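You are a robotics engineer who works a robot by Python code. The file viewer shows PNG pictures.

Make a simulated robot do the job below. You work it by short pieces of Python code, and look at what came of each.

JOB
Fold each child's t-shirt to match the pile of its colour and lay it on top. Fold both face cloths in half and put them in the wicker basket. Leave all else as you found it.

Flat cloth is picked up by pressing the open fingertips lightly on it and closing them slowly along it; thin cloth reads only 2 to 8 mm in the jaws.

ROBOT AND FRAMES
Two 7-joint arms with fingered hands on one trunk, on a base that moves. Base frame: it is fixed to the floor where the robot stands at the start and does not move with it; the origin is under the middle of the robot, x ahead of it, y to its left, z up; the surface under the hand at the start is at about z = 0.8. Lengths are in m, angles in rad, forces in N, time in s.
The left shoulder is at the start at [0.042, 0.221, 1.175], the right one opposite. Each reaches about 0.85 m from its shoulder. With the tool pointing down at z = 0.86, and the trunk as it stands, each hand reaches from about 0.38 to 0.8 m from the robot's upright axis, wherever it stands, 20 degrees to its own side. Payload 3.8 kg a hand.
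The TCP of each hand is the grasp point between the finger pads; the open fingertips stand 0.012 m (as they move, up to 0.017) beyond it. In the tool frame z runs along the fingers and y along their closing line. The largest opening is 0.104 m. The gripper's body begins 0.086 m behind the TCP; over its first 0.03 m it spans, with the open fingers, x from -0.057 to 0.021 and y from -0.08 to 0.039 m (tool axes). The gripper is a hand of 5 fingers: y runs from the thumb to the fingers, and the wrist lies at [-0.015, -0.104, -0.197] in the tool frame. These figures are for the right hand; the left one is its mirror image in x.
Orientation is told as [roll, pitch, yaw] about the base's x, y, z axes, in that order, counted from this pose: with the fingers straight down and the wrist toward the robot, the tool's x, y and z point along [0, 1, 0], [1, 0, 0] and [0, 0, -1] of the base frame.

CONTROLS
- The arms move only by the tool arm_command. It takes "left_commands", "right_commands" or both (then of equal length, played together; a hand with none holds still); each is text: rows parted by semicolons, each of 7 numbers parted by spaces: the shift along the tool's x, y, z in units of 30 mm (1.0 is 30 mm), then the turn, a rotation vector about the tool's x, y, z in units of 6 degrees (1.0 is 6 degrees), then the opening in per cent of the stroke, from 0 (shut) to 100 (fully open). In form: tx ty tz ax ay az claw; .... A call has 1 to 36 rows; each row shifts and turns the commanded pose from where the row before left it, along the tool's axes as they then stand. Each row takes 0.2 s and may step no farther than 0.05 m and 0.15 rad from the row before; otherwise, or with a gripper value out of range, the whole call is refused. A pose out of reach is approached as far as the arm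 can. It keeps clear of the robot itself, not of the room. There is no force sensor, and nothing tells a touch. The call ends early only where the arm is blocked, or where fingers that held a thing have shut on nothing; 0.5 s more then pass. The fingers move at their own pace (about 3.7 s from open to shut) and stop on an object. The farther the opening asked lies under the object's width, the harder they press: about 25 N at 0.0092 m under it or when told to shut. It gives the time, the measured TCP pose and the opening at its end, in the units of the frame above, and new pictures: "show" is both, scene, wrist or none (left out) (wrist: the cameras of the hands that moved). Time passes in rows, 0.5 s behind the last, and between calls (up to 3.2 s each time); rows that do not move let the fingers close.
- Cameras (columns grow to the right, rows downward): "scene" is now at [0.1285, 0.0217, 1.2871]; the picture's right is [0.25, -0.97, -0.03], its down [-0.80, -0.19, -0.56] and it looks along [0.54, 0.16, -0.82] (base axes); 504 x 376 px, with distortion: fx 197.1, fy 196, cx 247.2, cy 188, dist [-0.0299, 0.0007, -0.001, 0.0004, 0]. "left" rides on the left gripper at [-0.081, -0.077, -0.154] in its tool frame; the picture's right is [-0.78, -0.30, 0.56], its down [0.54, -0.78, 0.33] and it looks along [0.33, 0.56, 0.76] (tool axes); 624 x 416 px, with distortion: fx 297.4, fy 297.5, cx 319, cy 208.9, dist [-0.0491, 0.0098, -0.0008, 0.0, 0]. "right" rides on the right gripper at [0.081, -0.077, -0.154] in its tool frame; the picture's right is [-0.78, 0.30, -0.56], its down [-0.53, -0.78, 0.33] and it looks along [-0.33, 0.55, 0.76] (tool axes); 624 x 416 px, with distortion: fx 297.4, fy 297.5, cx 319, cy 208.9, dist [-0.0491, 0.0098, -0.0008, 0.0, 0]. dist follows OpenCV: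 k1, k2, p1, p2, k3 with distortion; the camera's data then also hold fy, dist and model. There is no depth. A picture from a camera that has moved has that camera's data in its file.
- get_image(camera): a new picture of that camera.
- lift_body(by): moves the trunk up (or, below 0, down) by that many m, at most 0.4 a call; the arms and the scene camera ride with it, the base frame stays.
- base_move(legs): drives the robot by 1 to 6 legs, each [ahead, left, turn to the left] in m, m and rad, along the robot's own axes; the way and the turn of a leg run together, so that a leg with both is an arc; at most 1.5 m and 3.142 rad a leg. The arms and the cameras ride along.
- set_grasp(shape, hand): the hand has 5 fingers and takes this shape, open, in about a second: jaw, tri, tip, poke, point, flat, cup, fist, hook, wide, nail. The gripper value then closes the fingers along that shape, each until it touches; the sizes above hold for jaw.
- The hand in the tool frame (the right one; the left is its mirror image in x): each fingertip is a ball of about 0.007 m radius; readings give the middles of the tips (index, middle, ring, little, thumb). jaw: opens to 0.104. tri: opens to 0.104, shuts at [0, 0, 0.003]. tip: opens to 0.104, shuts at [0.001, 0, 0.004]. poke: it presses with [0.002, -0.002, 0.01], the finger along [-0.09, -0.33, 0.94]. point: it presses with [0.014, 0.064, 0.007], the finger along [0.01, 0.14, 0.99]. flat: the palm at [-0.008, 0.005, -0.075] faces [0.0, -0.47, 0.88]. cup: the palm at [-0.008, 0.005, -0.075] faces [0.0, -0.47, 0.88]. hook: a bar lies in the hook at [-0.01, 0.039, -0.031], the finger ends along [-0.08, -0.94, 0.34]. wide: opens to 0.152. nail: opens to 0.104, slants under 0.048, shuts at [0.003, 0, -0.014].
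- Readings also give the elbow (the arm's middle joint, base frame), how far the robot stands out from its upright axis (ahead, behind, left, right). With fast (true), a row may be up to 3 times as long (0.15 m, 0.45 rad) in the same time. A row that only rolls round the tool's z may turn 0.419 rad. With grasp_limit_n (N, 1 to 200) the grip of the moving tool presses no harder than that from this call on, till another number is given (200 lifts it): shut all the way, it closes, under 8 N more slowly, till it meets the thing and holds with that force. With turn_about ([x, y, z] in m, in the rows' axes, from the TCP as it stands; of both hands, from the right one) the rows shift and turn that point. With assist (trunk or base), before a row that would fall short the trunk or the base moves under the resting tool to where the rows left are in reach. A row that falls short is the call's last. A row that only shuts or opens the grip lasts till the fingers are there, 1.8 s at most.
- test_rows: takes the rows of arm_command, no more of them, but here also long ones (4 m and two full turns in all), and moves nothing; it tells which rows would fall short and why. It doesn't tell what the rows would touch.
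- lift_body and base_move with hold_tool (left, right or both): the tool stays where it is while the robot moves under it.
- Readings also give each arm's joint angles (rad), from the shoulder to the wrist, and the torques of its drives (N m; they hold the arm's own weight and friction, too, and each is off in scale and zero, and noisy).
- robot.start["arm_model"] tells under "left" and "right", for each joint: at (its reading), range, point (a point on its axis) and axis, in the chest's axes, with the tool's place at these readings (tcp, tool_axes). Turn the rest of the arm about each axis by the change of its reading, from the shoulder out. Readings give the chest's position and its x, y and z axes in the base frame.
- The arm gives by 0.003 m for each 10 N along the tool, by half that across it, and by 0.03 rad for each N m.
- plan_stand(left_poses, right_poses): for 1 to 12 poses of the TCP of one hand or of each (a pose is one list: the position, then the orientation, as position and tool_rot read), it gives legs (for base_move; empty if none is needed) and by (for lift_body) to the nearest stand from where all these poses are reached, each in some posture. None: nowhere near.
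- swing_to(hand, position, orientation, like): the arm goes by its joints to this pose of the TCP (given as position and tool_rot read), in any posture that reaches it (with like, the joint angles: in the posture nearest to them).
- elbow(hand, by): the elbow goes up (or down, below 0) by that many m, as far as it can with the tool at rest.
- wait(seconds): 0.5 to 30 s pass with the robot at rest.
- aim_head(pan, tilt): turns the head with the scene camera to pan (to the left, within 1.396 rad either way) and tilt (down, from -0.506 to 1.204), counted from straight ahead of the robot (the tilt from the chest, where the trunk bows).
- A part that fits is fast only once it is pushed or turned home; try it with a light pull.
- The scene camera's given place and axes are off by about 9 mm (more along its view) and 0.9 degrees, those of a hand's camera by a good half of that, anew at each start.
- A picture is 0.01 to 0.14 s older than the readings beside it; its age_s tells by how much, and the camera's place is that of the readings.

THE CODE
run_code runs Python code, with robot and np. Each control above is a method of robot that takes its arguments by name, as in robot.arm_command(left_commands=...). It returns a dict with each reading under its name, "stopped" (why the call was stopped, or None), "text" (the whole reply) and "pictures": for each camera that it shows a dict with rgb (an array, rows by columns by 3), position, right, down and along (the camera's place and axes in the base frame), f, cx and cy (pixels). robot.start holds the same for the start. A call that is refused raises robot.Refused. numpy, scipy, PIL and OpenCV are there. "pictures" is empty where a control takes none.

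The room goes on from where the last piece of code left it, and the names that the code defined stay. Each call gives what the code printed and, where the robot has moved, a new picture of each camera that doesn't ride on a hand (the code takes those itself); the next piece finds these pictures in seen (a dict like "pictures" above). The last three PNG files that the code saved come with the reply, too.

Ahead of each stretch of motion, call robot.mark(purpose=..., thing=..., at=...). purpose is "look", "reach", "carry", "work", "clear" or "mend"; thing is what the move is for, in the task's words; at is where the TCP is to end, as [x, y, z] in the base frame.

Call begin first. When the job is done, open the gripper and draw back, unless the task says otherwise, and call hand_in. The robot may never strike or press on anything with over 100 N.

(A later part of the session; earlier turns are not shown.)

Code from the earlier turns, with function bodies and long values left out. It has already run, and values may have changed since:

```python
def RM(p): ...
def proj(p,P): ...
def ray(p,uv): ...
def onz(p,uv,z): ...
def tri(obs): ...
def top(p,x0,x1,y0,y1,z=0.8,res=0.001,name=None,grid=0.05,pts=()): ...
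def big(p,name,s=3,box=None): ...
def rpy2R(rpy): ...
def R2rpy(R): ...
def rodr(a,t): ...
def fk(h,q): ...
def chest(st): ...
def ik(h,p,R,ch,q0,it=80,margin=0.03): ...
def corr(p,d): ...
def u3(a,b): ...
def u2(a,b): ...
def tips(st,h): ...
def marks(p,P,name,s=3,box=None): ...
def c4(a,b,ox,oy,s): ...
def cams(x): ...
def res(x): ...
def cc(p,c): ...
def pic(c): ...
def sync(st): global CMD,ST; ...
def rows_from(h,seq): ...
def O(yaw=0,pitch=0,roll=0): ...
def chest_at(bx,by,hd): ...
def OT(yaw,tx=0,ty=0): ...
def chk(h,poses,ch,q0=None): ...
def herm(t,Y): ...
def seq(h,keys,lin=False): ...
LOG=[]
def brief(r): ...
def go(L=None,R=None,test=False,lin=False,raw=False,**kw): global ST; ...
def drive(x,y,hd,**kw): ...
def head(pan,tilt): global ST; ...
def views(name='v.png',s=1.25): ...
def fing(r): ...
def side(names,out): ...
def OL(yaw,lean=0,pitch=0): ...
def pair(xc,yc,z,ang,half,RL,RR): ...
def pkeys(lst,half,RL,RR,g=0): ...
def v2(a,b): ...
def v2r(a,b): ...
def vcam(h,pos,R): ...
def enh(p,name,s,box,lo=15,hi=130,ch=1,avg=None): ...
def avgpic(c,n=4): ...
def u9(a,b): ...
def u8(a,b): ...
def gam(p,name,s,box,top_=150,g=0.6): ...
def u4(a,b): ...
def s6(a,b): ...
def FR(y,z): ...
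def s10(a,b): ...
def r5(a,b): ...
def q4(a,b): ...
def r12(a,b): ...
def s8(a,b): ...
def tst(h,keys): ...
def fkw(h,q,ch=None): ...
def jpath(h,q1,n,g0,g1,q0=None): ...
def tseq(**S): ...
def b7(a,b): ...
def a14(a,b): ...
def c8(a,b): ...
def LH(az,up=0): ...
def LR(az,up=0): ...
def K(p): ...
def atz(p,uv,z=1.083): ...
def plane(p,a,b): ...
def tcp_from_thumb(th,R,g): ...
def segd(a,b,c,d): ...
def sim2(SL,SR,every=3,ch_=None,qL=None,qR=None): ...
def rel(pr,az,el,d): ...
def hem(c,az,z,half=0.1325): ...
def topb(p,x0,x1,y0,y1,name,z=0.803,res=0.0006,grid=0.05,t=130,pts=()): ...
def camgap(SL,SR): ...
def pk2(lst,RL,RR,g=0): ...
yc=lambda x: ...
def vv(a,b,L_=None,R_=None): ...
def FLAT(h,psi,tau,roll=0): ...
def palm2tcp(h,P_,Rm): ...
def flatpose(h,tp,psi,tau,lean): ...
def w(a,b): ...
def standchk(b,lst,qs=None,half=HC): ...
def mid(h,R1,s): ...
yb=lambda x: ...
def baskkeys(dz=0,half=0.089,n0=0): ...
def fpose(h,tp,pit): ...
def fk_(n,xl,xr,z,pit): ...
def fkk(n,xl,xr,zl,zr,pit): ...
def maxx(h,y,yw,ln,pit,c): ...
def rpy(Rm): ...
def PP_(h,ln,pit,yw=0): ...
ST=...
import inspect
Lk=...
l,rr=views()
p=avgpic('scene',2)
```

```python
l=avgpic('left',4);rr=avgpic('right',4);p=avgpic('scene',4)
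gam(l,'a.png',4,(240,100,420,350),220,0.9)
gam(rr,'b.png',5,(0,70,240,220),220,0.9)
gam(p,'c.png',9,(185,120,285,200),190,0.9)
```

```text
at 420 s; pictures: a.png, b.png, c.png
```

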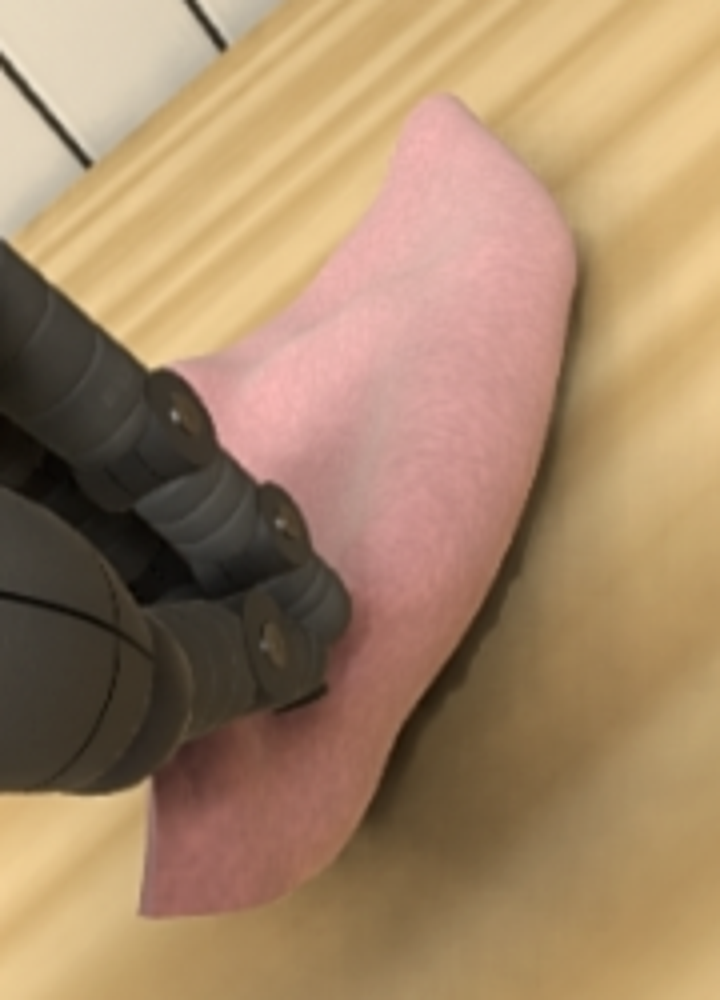

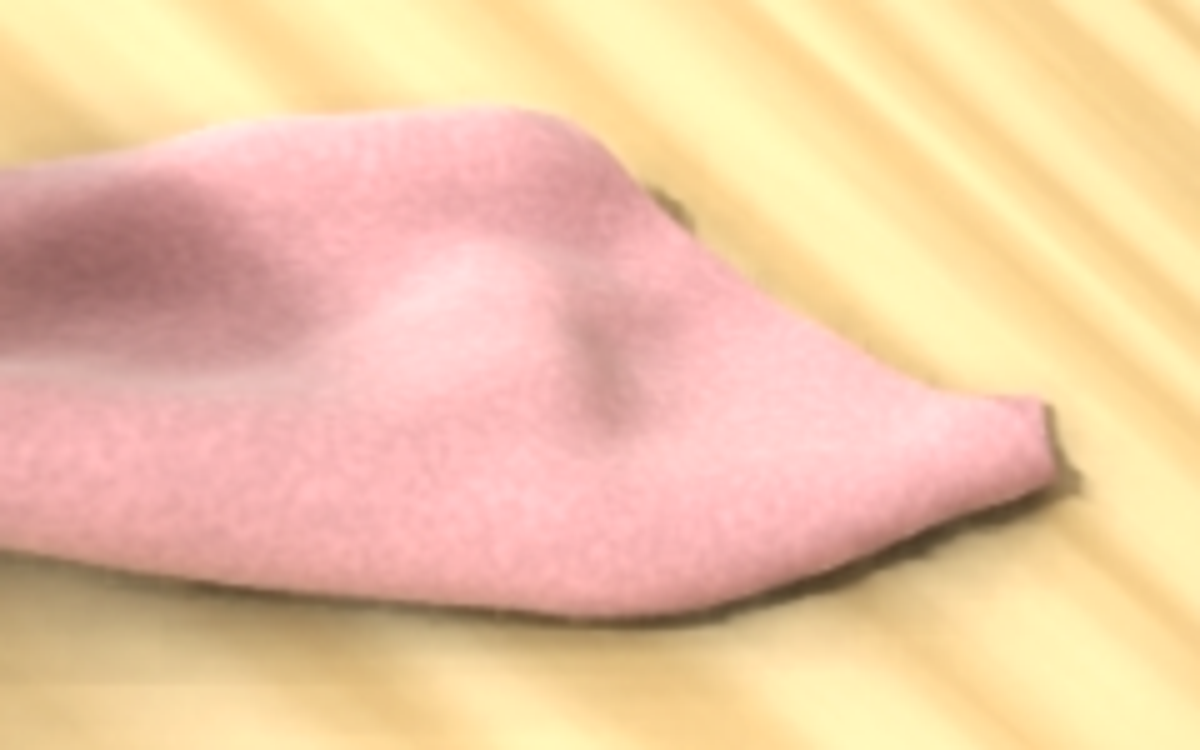

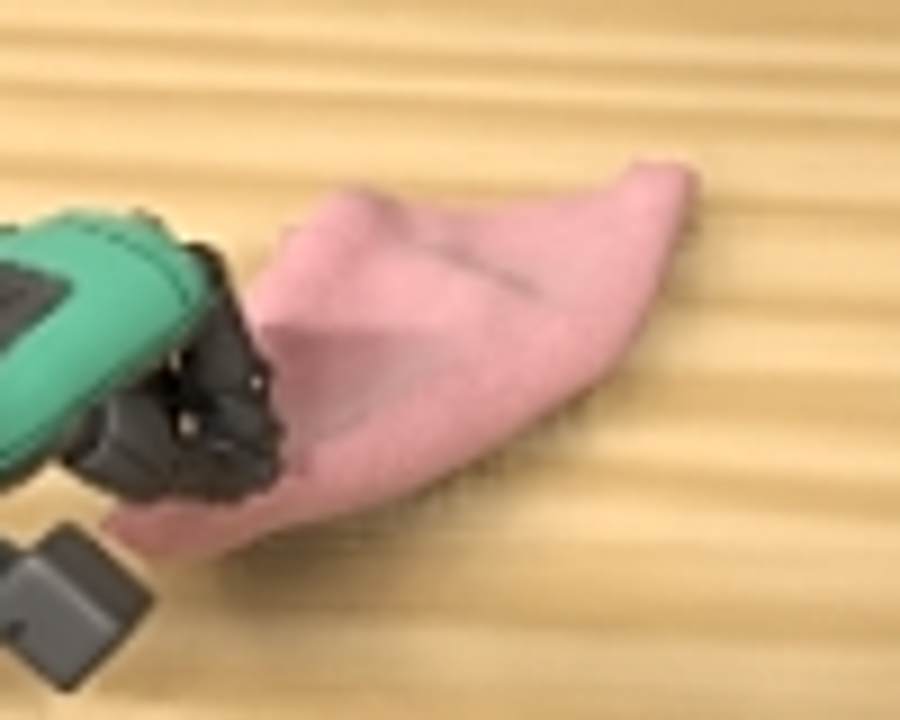

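```python
for nm,uv in (('C',(261,139)),('bendR',(252.5,160)),('leftfar',(224,141))): print(nm,onz(p,uv,0.81),onz(p,uv,0.83))
print('C tri',tri([(p,(260,139.5)),(rr,(209,156)),(l,(350,124))]))
print('A tri',tri([(p,(196.5,178)),(l,(275,328.5))]))
def camat(h,pos,R_,like):
    q=dict(like);s=1 if h=='right' else -1
    R0=rpy2R(ST[h+'_tool_rot']);p0=np.array(ST[h+'_position'])
    T=R_@R0.T
    q['position']=np.array(pos)+T@(np.array(like['position'])-p0)
    for k in ('right','down','along'): q[k]=T@np.array(like[k])
    return q
print(rr.keys())
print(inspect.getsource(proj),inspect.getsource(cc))
```

```text
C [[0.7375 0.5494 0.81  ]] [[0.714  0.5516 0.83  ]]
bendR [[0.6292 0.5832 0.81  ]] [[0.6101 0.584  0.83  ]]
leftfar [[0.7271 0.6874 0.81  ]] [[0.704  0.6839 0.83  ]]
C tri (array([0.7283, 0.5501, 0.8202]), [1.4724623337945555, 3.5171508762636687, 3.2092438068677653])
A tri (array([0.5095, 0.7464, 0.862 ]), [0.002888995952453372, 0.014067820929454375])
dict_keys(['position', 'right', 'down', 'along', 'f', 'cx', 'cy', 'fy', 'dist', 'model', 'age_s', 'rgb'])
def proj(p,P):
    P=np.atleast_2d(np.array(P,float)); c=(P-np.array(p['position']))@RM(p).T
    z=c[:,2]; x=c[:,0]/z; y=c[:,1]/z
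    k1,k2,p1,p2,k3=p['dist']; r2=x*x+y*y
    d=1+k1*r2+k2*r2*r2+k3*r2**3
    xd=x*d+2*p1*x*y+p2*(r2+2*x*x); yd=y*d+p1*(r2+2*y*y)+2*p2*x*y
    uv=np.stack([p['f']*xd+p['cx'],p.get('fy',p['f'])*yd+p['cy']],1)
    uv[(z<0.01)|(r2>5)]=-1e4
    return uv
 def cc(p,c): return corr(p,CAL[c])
at 420 s; pictures: none, as the robot has not moved
```

```python
P_=np.array([(0.575,0.665,1.05),(0.73,0.55,0.81),(0.55,0.63,0.85),(0.58,0.72,0.85)])
c=chest(ST)
for pos,R_ in [((0.50,0.45,0.93),OL(35,8,-25)),((0.48,0.47,0.92),OL(30,0,-35)),((0.47,0.48,0.93),OL(20,0,-40)),((0.48,0.48,0.92),OL(20,-20,-35)),((0.48,0.48,0.92),OL(20,20,-35))]:
    q_=camat('right',pos,R_,rr)
    q,e,PP=ik('right',pos,R_,c,np.array(ST['right_joint angles']),it=250)
    print(pos,np.round(q_['position'],3),np.round(proj(q_,P_)).tolist(),'e %.3f'%e,np.round(q,1),np.round(PP[3],2),np.round(PP[5],2))
```

```text
(0.5, 0.45, 0.93) [0.354 0.421 1.048] [[263.0, -43.0], [311.0, 209.0], [188.0, 166.0], [170.0, 117.0]] e 0.000 [ 1.5  1.4 -1.7  2.2  0.7 -0.3  0.8] [0.15 0.1  1.15] [0.37 0.32 1.06]
(0.48, 0.47, 0.92) [0.309 0.459 1.004] [[288.0, -14.0], [290.0, 226.0], [185.0, 174.0], [157.0, 123.0]] e 0.000 [ 1.2  1.4 -1.6  2.4 -0.4 -0.5  1.6] [0.14 0.1  1.13] [0.32 0.36 1.02]
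(0.47, 0.48, 0.93) [0.294 0.497 1.   ] [[257.0, -5.0], [261.0, 230.0], [158.0, 191.0], [115.0, 136.0]] e 0.000 [ 1.2  1.3 -1.7  2.4 -0.5 -0.9  1.8] [0.16 0.11 1.12] [0.28 0.4  1.01]
(0.48, 0.48, 0.92) [0.302 0.521 0.973] [[348.0, -36.0], [250.0, 199.0], [169.0, 125.0], [139.0, 47.0]] e 0.000 [ 1.3  1.1 -1.8  2.4 -0.3 -1.1  1.3] [0.2  0.13 1.12] [0.29 0.43 1.02]
(0.48, 0.48, 0.92) [0.321 0.468 1.024] [[194.0, -9.0], [295.0, 219.0], [176.0, 218.0], [129.0, 177.0]] e 0.000 [ 1.1  1.3 -1.6  2.3 -0.4 -0.6  2.1] [0.15 0.1  1.12] [0.31 0.37 1.01]
at 420 s; pictures: none, as the robot has not moved
```

```python
robot.mark(purpose='mend',thing='pink face cloth',at=[0.575,0.665,1.045])
Lk=[(5,(0.535,0.69,0.965),OL(-20,-6,-23),0),(10,(0.575,0.665,1.045),OL(-14,-6,-27),0)]
Rk=[(10,(0.50,0.47,0.925),OL(30,0,-35),50)]
r=go(Lk,Rk)
l,rr=views()
p=avgpic('scene',3);gam(p,'a.png',5,(150,30,350,210),190,0.8)
```

```text
t 422.5 stopped: None chest z 1.1801
  left [0.5757 0.667  1.044 ] err mm [ 0.7  2.  -1. ] rot err [ 0.    -0.002 -0.003] gap 0.0 tipz [1.0344 1.0324 1.0331 1.0323] elbow [0.2648, 1.036, 1.198]
  right [0.4995 0.472  0.925 ] err mm [-0.5  2.   0. ] rot err [-0.004 -0.    -0.006] gap 0.0529 tipz [0.9343 0.9334 0.9375 0.8964] elbow [0.153, 0.1051, 1.126]
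at 423 s; pictures: scene, v.png, a.png
```

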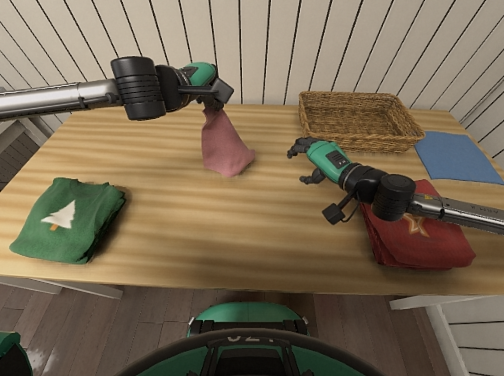

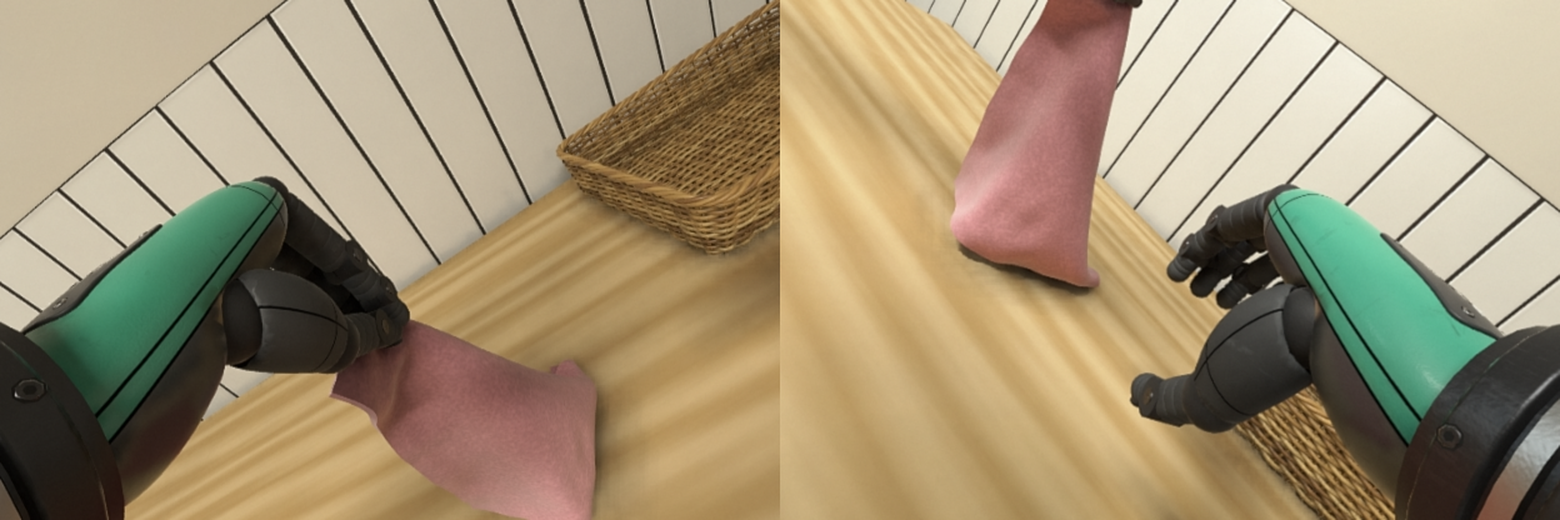

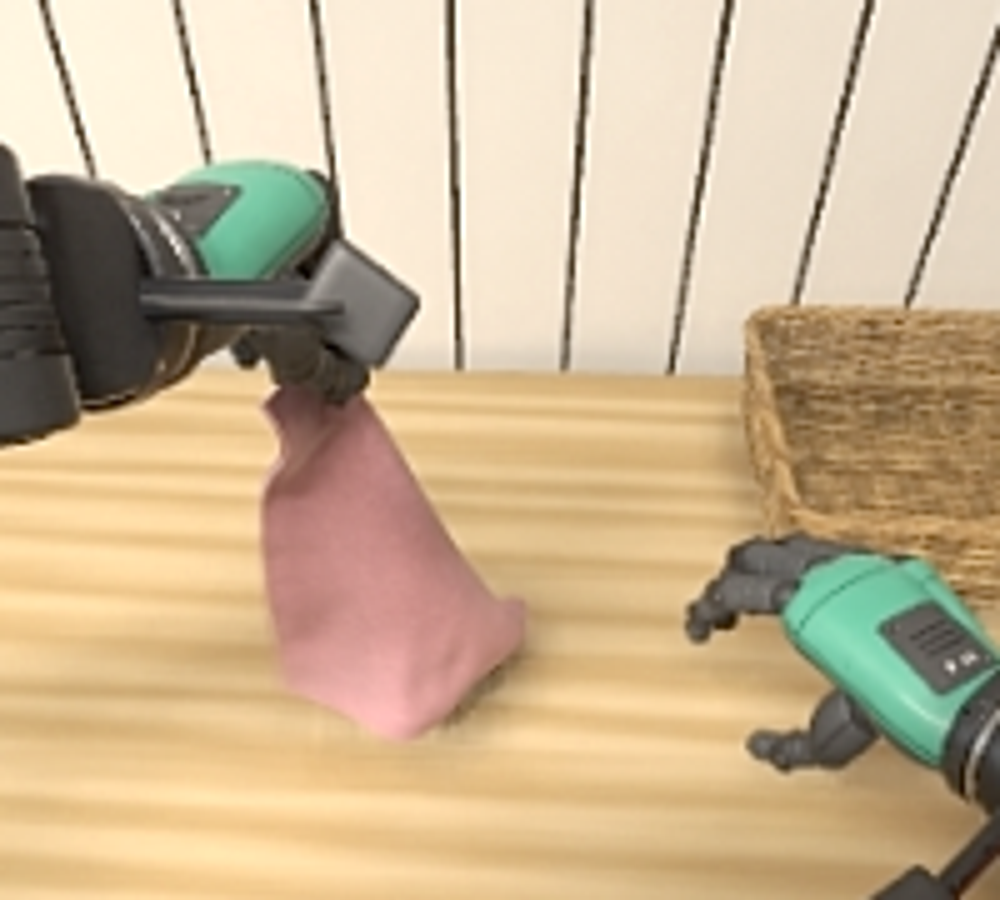

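```python
print('B',tri([(p,(207.4,167.6)),(rr,(140,152))]))
robot.mark(purpose='mend',thing='pink face cloth',at=[0.69,0.87,0.90])
Lk=[(4,(0.635,0.705,1.0),OL(-8,-6,-22),0),(8,(0.68,0.765,0.94),OL(-2,-6,-16),0),(14,(0.69,0.87,0.90),OL(5,-6,-12),0)]
Rk=[(5,(0.50,0.48,0.93),OL(28,2,-30),50),(14,(0.52,0.56,0.93),OL(20,6,-10),48)]
r=go(Lk,Rk)
l,rr=views()
p=avgpic('scene',3);gam(p,'a.png',5,(130,70,330,230),190,0.8)
```

```text
B (array([0.6119, 0.7365, 0.7953]), [1.2255781689550849, 3.653153111182303])
t 426.9 stopped: None chest z 1.1805
  left [0.6898 0.8718 0.8987] err mm [-0.2  1.8 -1.3] rot err [-0.005 -0.001 -0.003] gap 0.0 tipz [0.8885 0.8851 0.8879 0.8874] elbow [0.264, 1.0371, 1.1649]
  right [0.5201 0.5615 0.9296] err mm [ 0.1  1.5 -0.4] rot err [-0.005  0.005 -0.003] gap 0.0511 tipz [0.9252 0.9229 0.925  0.9142] elbow [0.2782, 0.1818, 1.1379]
at 427 s; pictures: scene, v.png, a.png
```

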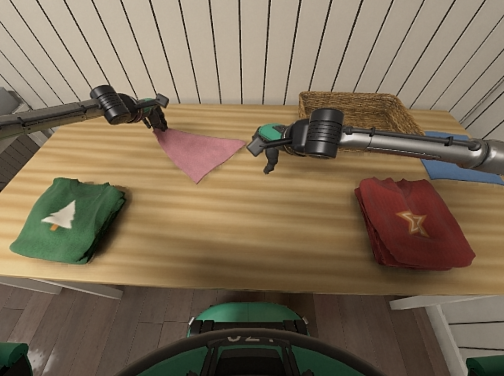

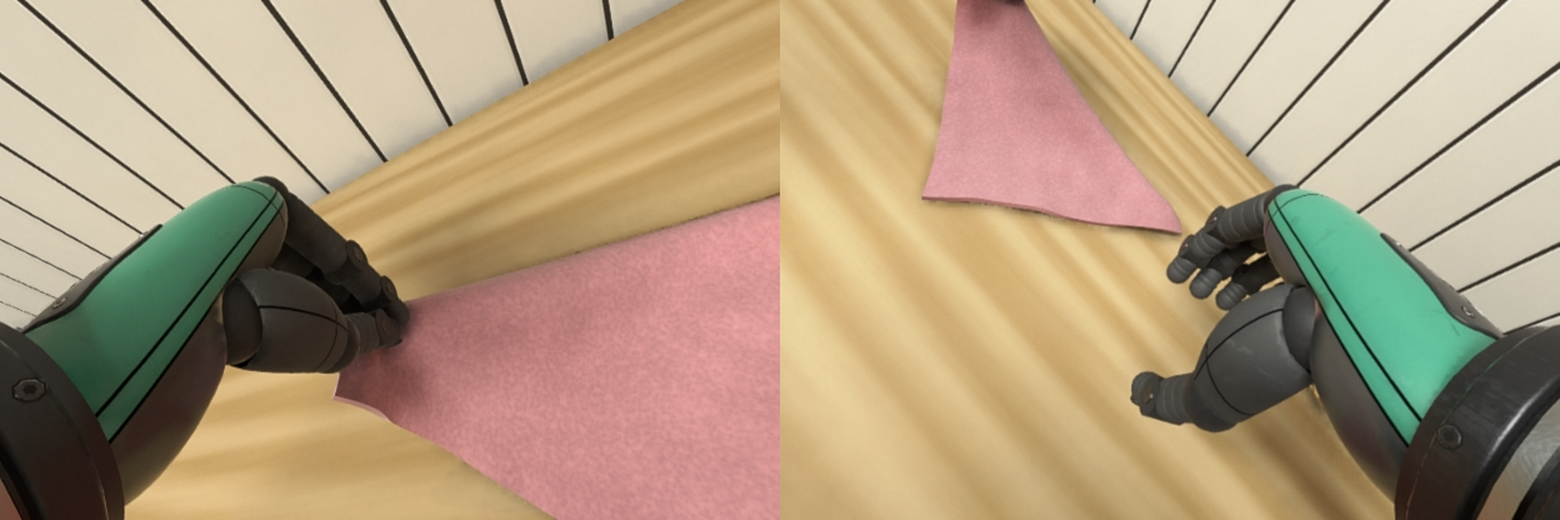

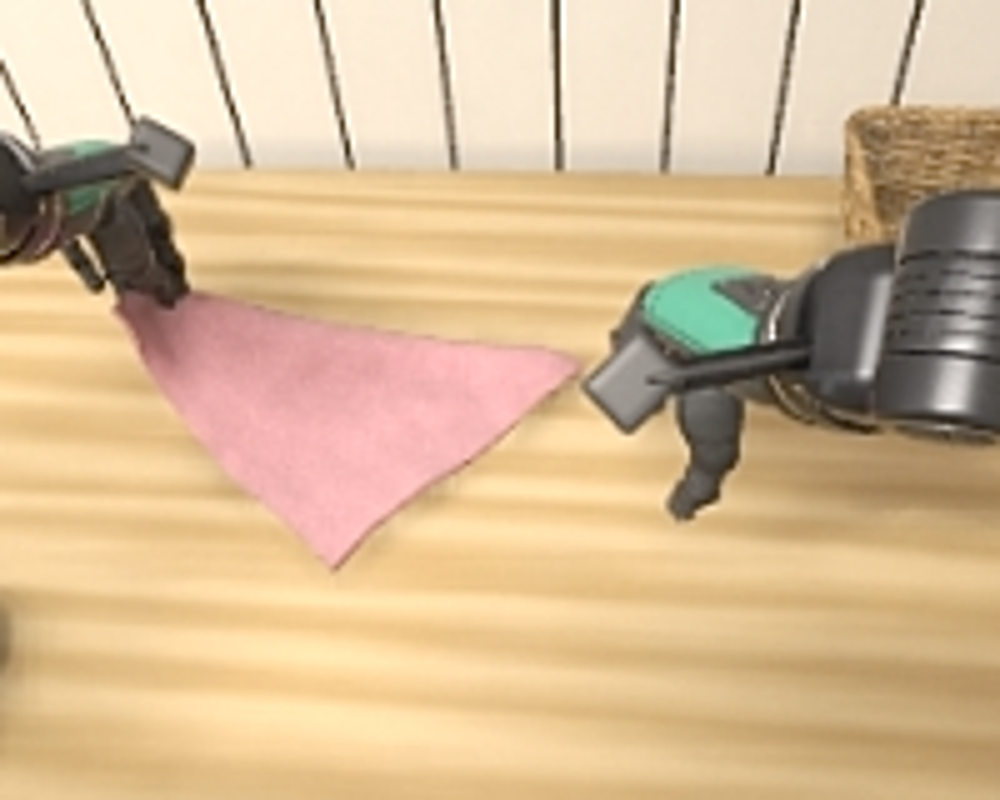

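```python
l=avgpic('left',4);rr=avgpic('right',4);p=avgpic('scene',4)
gam(rr,'a.png',5,(100,60,340,210),220,0.9)
topb(rr,0.48,0.80,0.55,0.92,'b.png',z=0.804,res=0.0004,t=220)
print('B',tri([(p,(196.3,183.6)),(rr,(114.5,158.5))]),onz(rr,(114.5,158.5),0.804),onz(p,(196.3,183.6),0.804))
print('C',tri([(p,(245.8,143)),(rr,(320,186))]))
```

```text
B (array([0.5448, 0.768 , 0.7872]), [0.01115743206361087, 0.03493376230037573]) [[0.5366 0.7575 0.804 ]] [[0.5322 0.7626 0.804 ]]
C (array([0.8188, 0.6062, 0.7202]), [0.5023261293162012, 1.1712362272620087])
at 427 s; pictures: a.png, b.png
```

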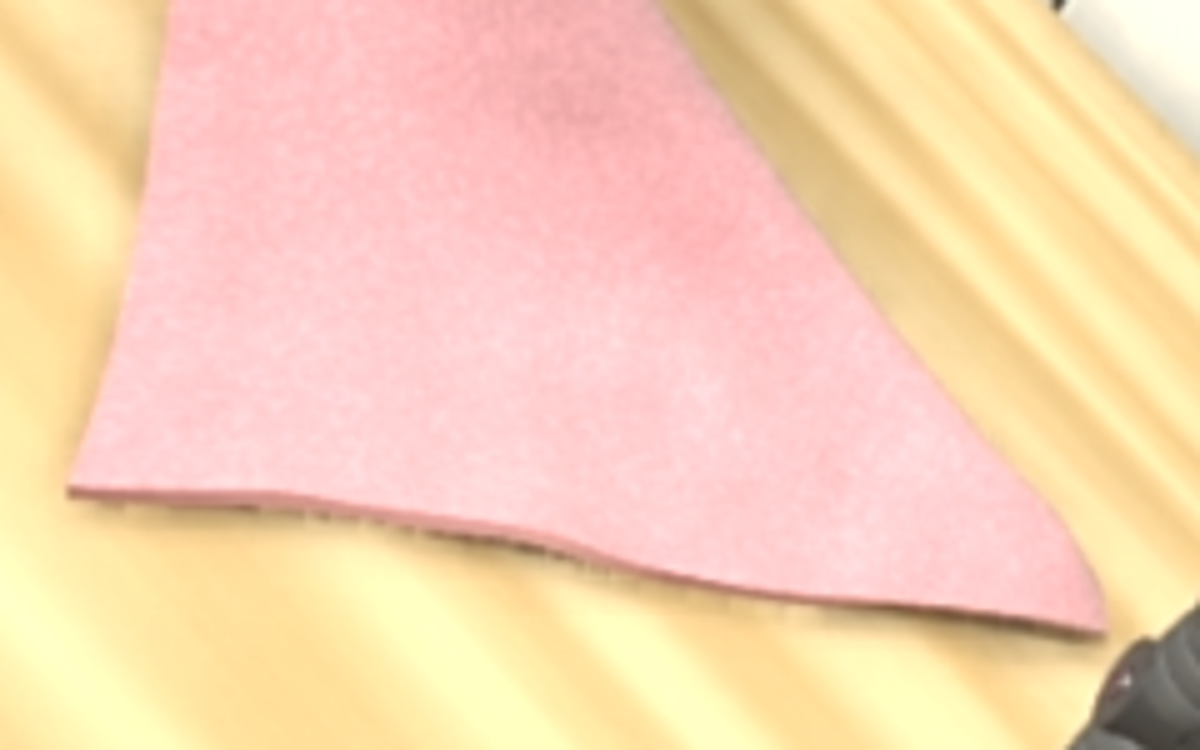

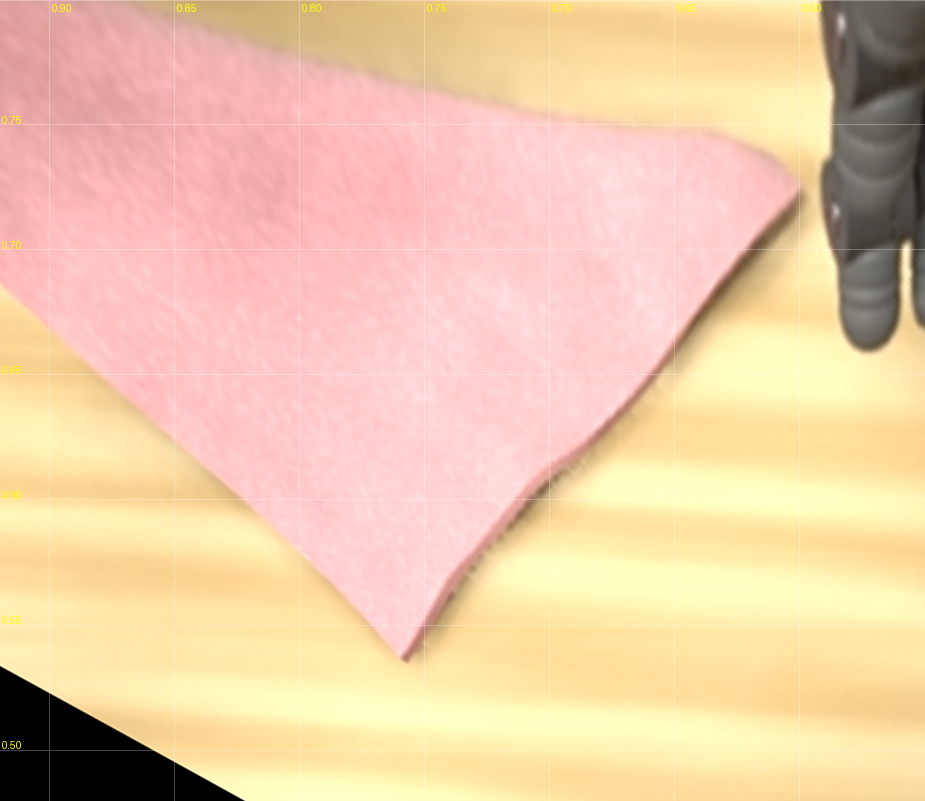

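```python
RB=OL(12,6,-2)
Rk=[(5,(0.545,0.675,0.87),OL(15,6,-5),42),(9,(0.572,0.756,0.838),RB,39),(13,(0.573,0.760,0.816),RB,39)]
SR=seq('right',Rk)
lc=CMD['left'][0]+CMD['left'][1]@np.array([-0.081,-0.077,-0.154])
print([round(segd(lc,lc+1e-6,s[0]+s[1]@np.array([-0.01,-0.01,-0.08]),s[0]+s[1]@np.array([-0.015,-0.104,-0.197])),3) for s in SR])
print(camgap([(CMD['left'][0],CMD['left'][1],0)]*len(SR),SR))
robot.mark(purpose='mend',thing='pink face cloth',at=[0.573,0.760,0.813])
r=go(None,Rk)
fing(r)
l,rr=views()
```

```text
[np.float64(0.261), np.float64(0.241), np.float64(0.218), np.float64(0.196), np.float64(0.179), np.float64(0.163), np.float64(0.145), np.float64(0.131), np.float64(0.126), np.float64(0.129), np.float64(0.133), np.float64(0.135), np.float64(0.137)]
[0.26 0.24 0.21 0.19 0.17 0.15 0.13 0.12 0.12 0.12 0.13 0.13 0.13]
t 430.0 stopped: None chest z 1.1811
  left [0.6897 0.8718 0.8993] err mm [-0.3  1.8 -0.7] rot err [-0.003 -0.001 -0.002] gap 0.0 tipz [0.8891 0.8857 0.8885 0.888 ] elbow [0.265, 1.036, 1.166]
  right [0.5736 0.7617 0.818 ] err mm [0.6 1.7 2. ] rot err [-0.001 -0.004  0.005] gap 0.0407 tipz [0.808  0.8072 0.8094 0.8065] elbow [0.3409, 0.4109, 1.0823]
[[-0.0052, 0.0008, 0.004], [0.0146, 0.0055, 0.0063], [0.0277, -0.001, 0.0006], [0.0426, 0.0031, -0.012], [0.0013, -0.0029, 0.0037]]
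[[0.0056, 0.0264, 0.0046], [-0.0106, 0.0262, 0.0037], [-0.0286, 0.0279, -0.0003], [-0.0422, 0.0307, -0.0121], [-0.0005, -0.0285, 0.0034]]
[18.72, -0.03, 6.59, -0.67, -0.33, 0.69, -0.02]
[13.65, -2.44, 5.56, 0.95, 0.21, 0.08, -0.07]
at 430 s; pictures: scene, v.png
```

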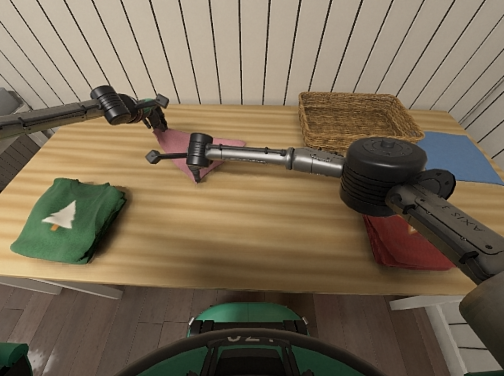

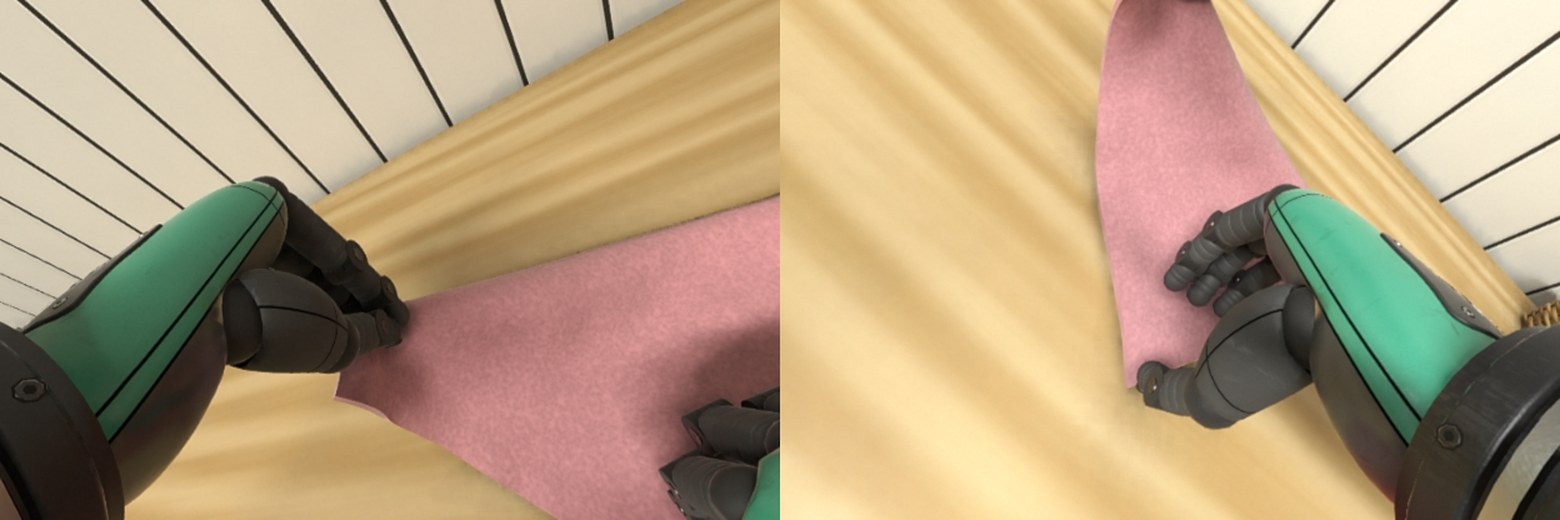

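```python
robot.mark(purpose='mend',thing='pink face cloth',at=[0.573,0.760,0.814])
r=go(None,[(1,(0.573,0.760,0.8140),RB,38),(12,None,None,0),(14,None,None,0)],lin=True)
fing(r)
l,rr=views()
gam(rr,'a.png',4,(220,140,420,380),200,0.8)
```

```text
t 433.6 stopped: None chest z 1.181
  left [0.6898 0.8718 0.8989] err mm [-0.2  1.8 -1.1] rot err [-0.005 -0.    -0.003] gap 0.0 tipz [0.8887 0.8853 0.8881 0.8876] elbow [0.265, 1.036, 1.166]
  right [0.5744 0.7626 0.8167] err mm [1.4 2.6 2.7] rot err [-0.004 -0.004  0.002] gap 0.003 tipz [0.8087 0.8067 0.8073 0.8119] elbow [0.3411, 0.4129, 1.0819]
[[-0.0052, 0.0008, 0.004], [0.0146, 0.0055, 0.0063], [0.0277, -0.001, 0.0006], [0.0426, 0.0031, -0.012], [0.0013, -0.0029, 0.0037]]
[[0.0092, 0.0036, 0.0021], [-0.0109, 0.0055, 0.0021], [-0.0272, 0.0033, -0.0002], [-0.0433, 0.0062, -0.0123], [0.0001, 0.0066, -0.002]]
[20.05, 1.02, 6.86, -1.03, -0.49, 0.52, -0.03]
[12.81, -2.73, 4.94, 0.26, 0.3, -0.3, -0.02]
at 434 s; pictures: scene, v.png, a.png
```

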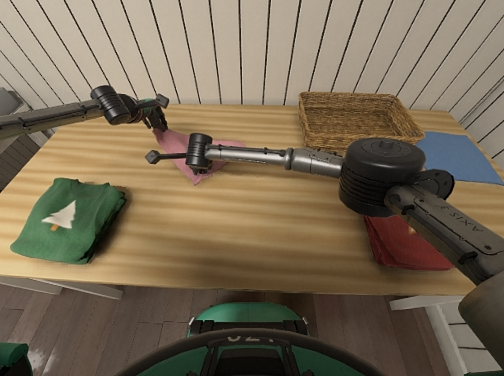

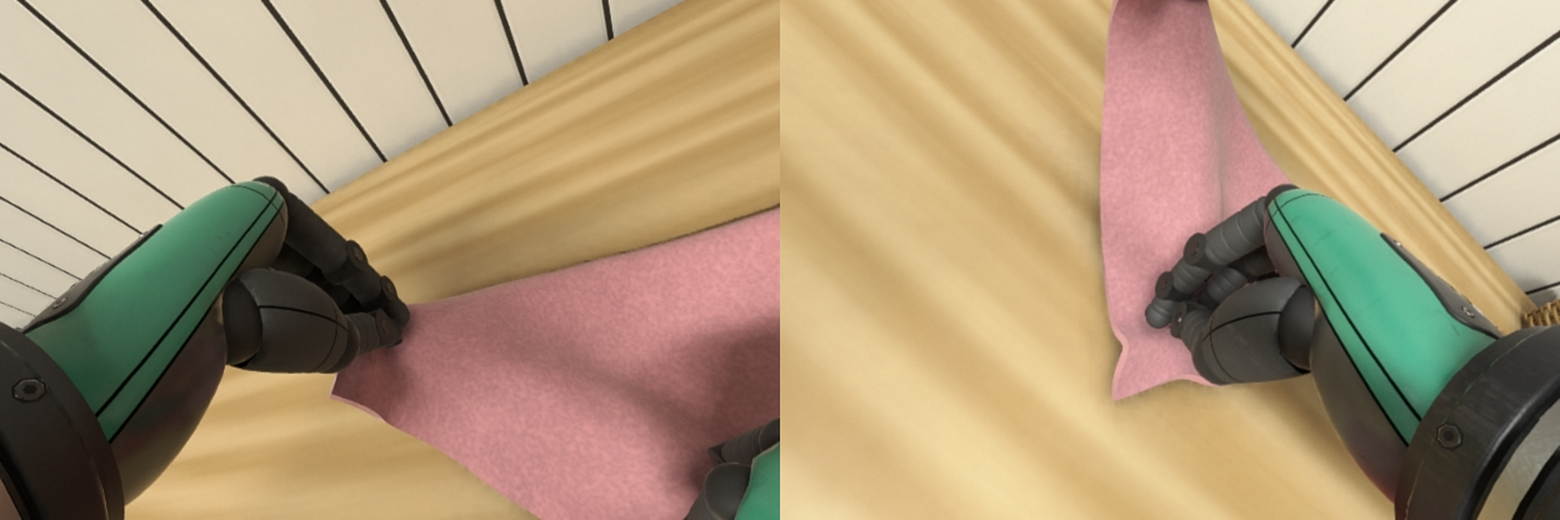

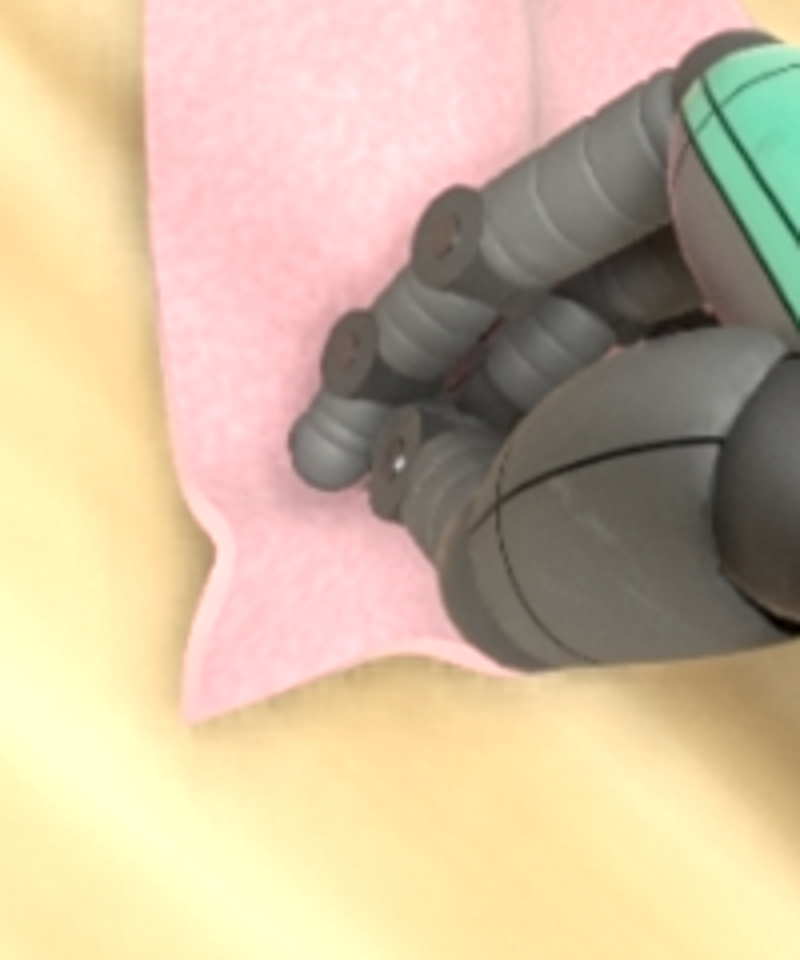

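```python
robot.mark(purpose='mend',thing='pink face cloth',at=[0.57,0.755,0.845])
r=go(None,[(5,(0.571,0.756,0.845),RB,0)])
fing(r)
l,rr=views()
gam(rr,'a.png',4,(200,140,420,400),200,0.8)
```

```text
t 434.6 stopped: stopped in row 2 (right hand): the held thing left the tool; the commanded pose is now the measured one chest z 1.1807
  left [0.6908 0.8725 0.8986] err mm [ 0.8  2.5 -1.4] rot err [-0.005 -0.    -0.003] gap 0.0 tipz [0.8884 0.885  0.8878 0.8873] elbow [0.2643, 1.0371, 1.1658]
  right [0.5733 0.7608 0.8217] err mm [  2.3   4.8 -23.3] rot err [-0.004  0.001 -0.002] gap 0.0 tipz [0.8113 0.8094 0.8117 0.8152] elbow [0.3421, 0.4091, 1.084]
time: 434.6
left_position: [0.6908, 0.8725, 0.8986]
left_tool_rot: [-0.112, -0.208, 0.108]
left_finger_gap: 0.0
left_shape: jaw
left_fingertips: [[-0.0052, 0.0008, 0.004], [0.0146, 0.0055, 0.0063], [0.0277, -0.001, 0.0006], [0.0426, 0.0031, -0.012], [0.0013, -0.0029, 0.0037]]
left_joint angles: [1.669, 0.909, -1.866, 1.482, 0.838, -0.628, 1.178]
left_joint torques: [19.76, 1.15, 6.69, -0.53, -0.31, 0.58, -0.08]
left_elbow: [0.2643, 1.0371, 1.1658]
right_position: [0.5733, 0.7608, 0.8217]
right_tool_rot: [0.101, -0.033, 0.204]
right_finger_gap: 0.0
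right_shape: jaw
right_fingertips: [[0.0078, 0.0053, 0.0044], [-0.0115, 0.0063, 0.0044], [-0.028, 0.0005, 0.0002], [-0.0428, 0.0019, -0.0116], [-0.0019, 0.0079, -0.0004]]
right_joint angles: [1.367, 0.005, -1.66, 1.208, 0.672, -1.016, 1.316]
right_joint torques: [16.31, -2.44, 7.53, 0.95, -0.4, 0.08, -0.01]
right_elbow: [0.3421, 0.4091, 1.084]
right joints allow a turn about the tool's z of: [0.873, -0.698]
trunk travel left (down, up): [-0.253, 0.204]
robot x, y, heading: [0.0233, 0.6016, 0.005]
stands out: [0.71, 0.39, 0.51, 0.34]
chest position: [0.0251, 0.6018, 1.1807]
chest axes: [[0.9939, 0.0033, -0.1104], [-0.0033, 1.0, -0.0002], [0.1104, 0.0006, 0.9939]]
head pan, tilt: [-0.002, 0.85]
stopped in row 2 (right hand): the held thing left the tool; the commanded pose is now the measured one
[[-0.0052, 0.0008, 0.004], [0.0146, 0.0055, 0.0063], [0.0277, -0.001, 0.0006], [0.0426, 0.0031, -0.012], [0.0013, -0.0029, 0.0037]]
[[0.0078, 0.0053, 0.0044], [-0.0115, 0.0063, 0.0044], [-0.028, 0.0005, 0.0002], [-0.0428, 0.0019, -0.0116], [-0.0019, 0.0079, -0.0004]]
[19.76, 1.15, 6.69, -0.53, -0.31, 0.58, -0.08]
[16.31, -2.44, 7.53, 0.95, -0.4, 0.08, -0.01]
at 435 s; pictures: scene, v.png, a.png
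```

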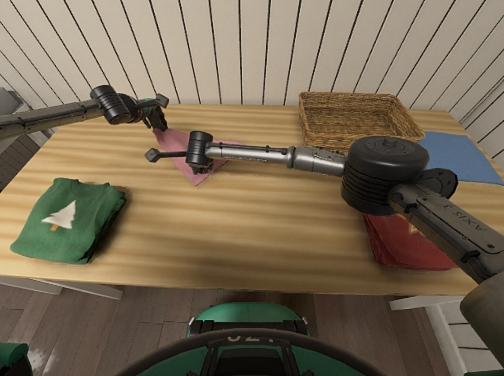

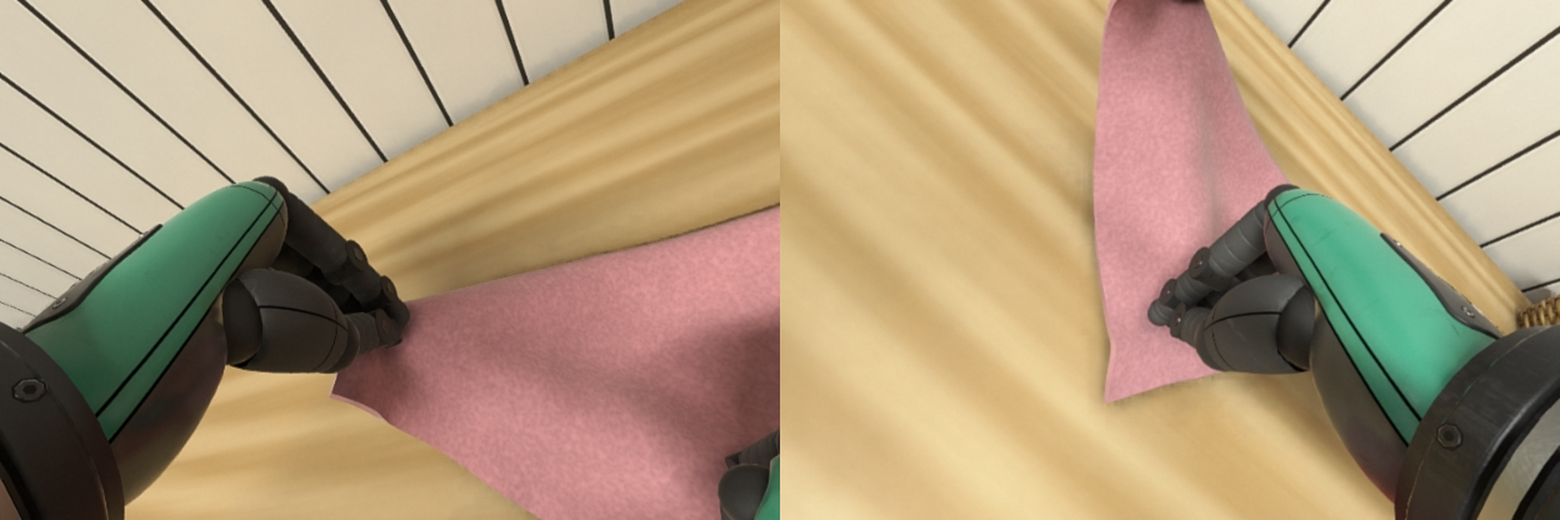

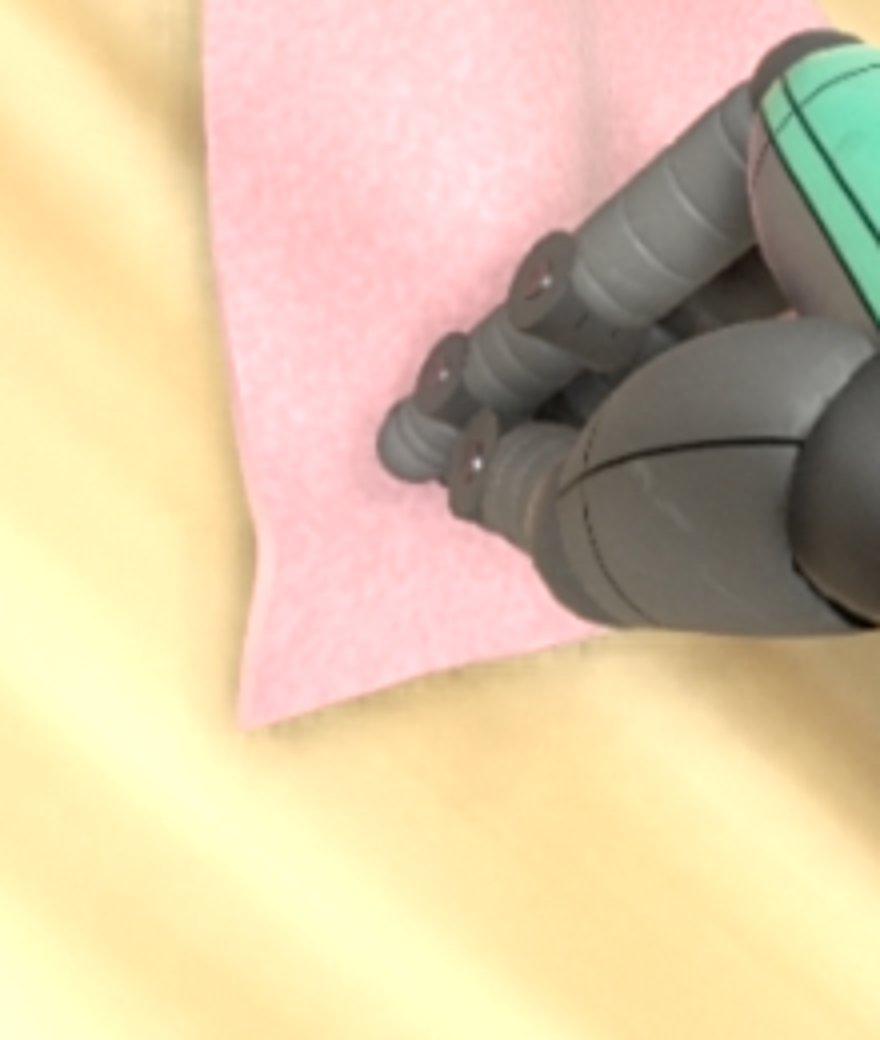

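```python
rr=avgpic('right',3)
B=onz(rr,(260.5,322),0.805)[0];E1=onz(rr,(262,272),0.807)[0];E2=onz(rr,(345,298),0.806)[0];E3=onz(rr,(253,215),0.81)[0]
print(B,E1,E2,E3,np.degrees(np.arctan2(*(E1-B)[1::-1])),np.degrees(np.arctan2(*(E2-B)[1::-1])),np.degrees(np.arctan2(*(E3-B)[1::-1])))
topb(rr,0.48,0.76,0.65,0.90,'b.png',z=0.805,res=0.0004,t=220)
# how did earlier good pinches look?
for i,r_ in enumerate(LOG[-30:]):
    print(len(LOG)-30+i,r_['time'],r_['right_position'],r_['right_tool_rot'],r_['right_finger_gap'],np.round(tips(r_,'right')[[0,1,2,4],2]-0.007,4),'| L',r_['left_position'],r_['left_finger_gap'])
```

```text
[0.5279 0.7638 0.805 ] [0.5517 0.7807 0.807 ] [0.5748 0.7229 0.806 ] [0.5771 0.808  0.81  ] 35.454968524291026 -41.0154005663136 42.013880042949765
59 299.7 [0.4421, 0.1234, 0.9343] [1.136, 0.904, -0.684] 0.0 [0.8649 0.8414 0.8372 0.9167] | L [0.432, 0.2239, 0.9341] 0.0
60 302.4 [0.4406, 0.089, 0.9137] [1.284, 0.956, -0.548] 0.0 [0.8388 0.8173 0.8133 0.8895] | L [0.4298, 0.2541, 0.916] 0.0
61 305.7 [0.4411, 0.157, 0.9364] [1.065, 0.854, -0.728] 0.0 [0.8716 0.8502 0.8446 0.9239] | L [0.4274, 0.1919, 0.9369] 0.0
62 308.4 [0.4394, 0.0912, 0.999] [1.052, 0.857, -0.737] 0.0 [0.9341 0.9128 0.9066 0.9865] | L [0.4277, 0.2577, 0.9998] 0.0
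63 311.6 [0.44, 0.0902, 0.9988] [1.052, 0.857, -0.735] 0.0 [0.9339 0.9126 0.9064 0.9863] | L [0.4288, 0.2046, 0.9637] 0.0
64 315.1 [0.4401, 0.0902, 0.9987] [1.052, 0.857, -0.735] 0.0 [0.9338 0.9125 0.9063 0.9862] | L [0.4282, 0.2707, 1.0231] 0.0
65 321.8 [0.3637, -0.2219, 0.8539] [0.143, -0.026, 0.152] 0.0614 [0.8452 0.8423 0.8443 0.8436] | L [0.3685, -0.046, 0.8547] 0.0603
66 323.4 [0.3651, -0.22, 0.8164] [0.14, -0.026, 0.152] 0.0611 [0.8077 0.8048 0.8069 0.8046] | L [0.363, -0.0447, 0.8157] 0.0607
67 327.3 [0.3655, -0.2188, 0.8168] [0.139, -0.058, 0.15] 0.01 [0.8078 0.8053 0.8056 0.8098] | L [0.3634, -0.0454, 0.8165] 0.01
68 332.8 [0.6766, 0.084, 1.0402] [0.054, -0.513, 0.156] 0.003 [1.0359 1.0341 1.0331 1.0312] | L [0.6846, 0.2614, 1.0401] 0.0056
69 339.9 [0.7424, 0.1159, 0.836] [0.139, -0.089, 0.131] 0.0022 [0.8259 0.8245 0.8254 0.8286] | L [0.7481, 0.2932, 0.8344] 0.0052
70 344.4 [0.709, 0.1133, 0.968] [0.103, -0.265, 0.143] 0.0507 [0.9669 0.9644 0.967  0.9486] | L [0.7154, 0.2978, 0.9681] 0.0503
71 349.3 [0.7222, 0.1051, 0.8016] [0.051, -0.018, 0.279] 0.0 [0.8222 0.8175 0.8196 0.8451] | L [0.7358, 0.3049, 0.7996] 0.0
72 353.8 [0.6926, 0.1035, 0.9473] [0.054, 0.117, 0.283] 0.0958 [0.9549 0.9457 0.9509 0.9828] | L [0.7075, 0.3059, 0.9471] 0.0
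73 358.8 [0.7731, 0.119, 0.8313] [0.243, -0.073, -0.045] 0.0311 [0.8238 0.8205 0.8198 0.8232] | L [0.7888, 0.2849, 0.8276] 0.0562
74 363.4 [0.7658, 0.1189, 0.8318] [0.206, -0.024, -0.044] 0.0129 [0.8229 0.8197 0.8199 0.8252] | L [0.7723, 0.2833, 0.8259] 0.0037
75 367.1 [0.7681, 0.1182, 0.8668] [0.204, -0.014, -0.045] 0.0081 [0.857  0.8543 0.8546 0.8592] | L [0.7748, 0.2744, 0.8757] 0.0559
76 369.9 [0.7682, 0.1182, 0.8665] [0.206, -0.014, -0.045] 0.0081 [0.8568 0.854  0.8543 0.8589] | L [0.7956, 0.2611, 0.8238] 0.0533
77 374.1 [0.7676, 0.1182, 0.8671] [0.204, -0.016, -0.046] 0.0081 [0.8574 0.8547 0.855  0.8595] | L [0.7952, 0.2414, 0.822] 0.0067
78 377.0 [0.7681, 0.1181, 0.9344] [0.206, -0.014, -0.047] 0.0081 [0.9247 0.9219 0.9222 0.9268] | L [0.7747, 0.2444, 0.9344] 0.0033
79 387.6 [0.771, 0.1167, 0.8387] [0.21, -0.07, -0.047] 0.0078 [0.8297 0.8269 0.8268 0.8309] | L [0.7638, 0.2467, 0.8618] 0.003
80 394.6 [0.7095, 0.1102, 0.9597] [0.14, -0.169, 0.15] 0.057 [0.9551 0.9532 0.9543 0.9429] | L [0.72, 0.2943, 0.9604] 0.0573
81 399.1 [0.6153, 0.0524, 0.9799] [0.138, -0.101, 0.164] 0.057 [0.9729 0.9709 0.9722 0.9655] | L [0.7302, 0.2988, 1.19] 0.0
82 406.7 [0.5912, 0.0009, 0.99] [0.141, -0.101, 0.164] 0.057 [0.983  0.981  0.9822 0.9756] | L [0.76, 0.264, 1.2095] 0.0
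83 420.1 [0.5949, 0.3933, 0.9903] [0.141, -0.101, 0.201] 0.057 [0.9833 0.9813 0.9825 0.9759] | L [0.5202, 0.7021, 0.8738] 0.0
84 422.5 [0.4995, 0.472, 0.925] [-0.004, -0.609, 0.52] 0.0529 [0.9343 0.9334 0.9375 0.8964] | L [0.5757, 0.667, 1.044] 0.0
85 426.9 [0.5201, 0.5615, 0.9296] [0.103, -0.167, 0.328] 0.0511 [0.9252 0.9229 0.925  0.9142] | L [0.6898, 0.8718, 0.8987] 0.0
86 430.0 [0.5736, 0.7617, 0.818] [0.103, -0.038, 0.211] 0.0407 [0.808  0.8072 0.8094 0.8065] | L [0.6897, 0.8718, 0.8993] 0.0
87 433.6 [0.5744, 0.7626, 0.8167] [0.1, -0.038, 0.208] 0.003 [0.8087 0.8067 0.8073 0.8119] | L [0.6898, 0.8718, 0.8989] 0.0
88 434.6 [0.5733, 0.7608, 0.8217] [0.101, -0.033, 0.204] 0.0 [0.8113 0.8094 0.8117 0.8152] | L [0.6908, 0.8725, 0.8986] 0.0
at 437 s; pictures: b.png
```

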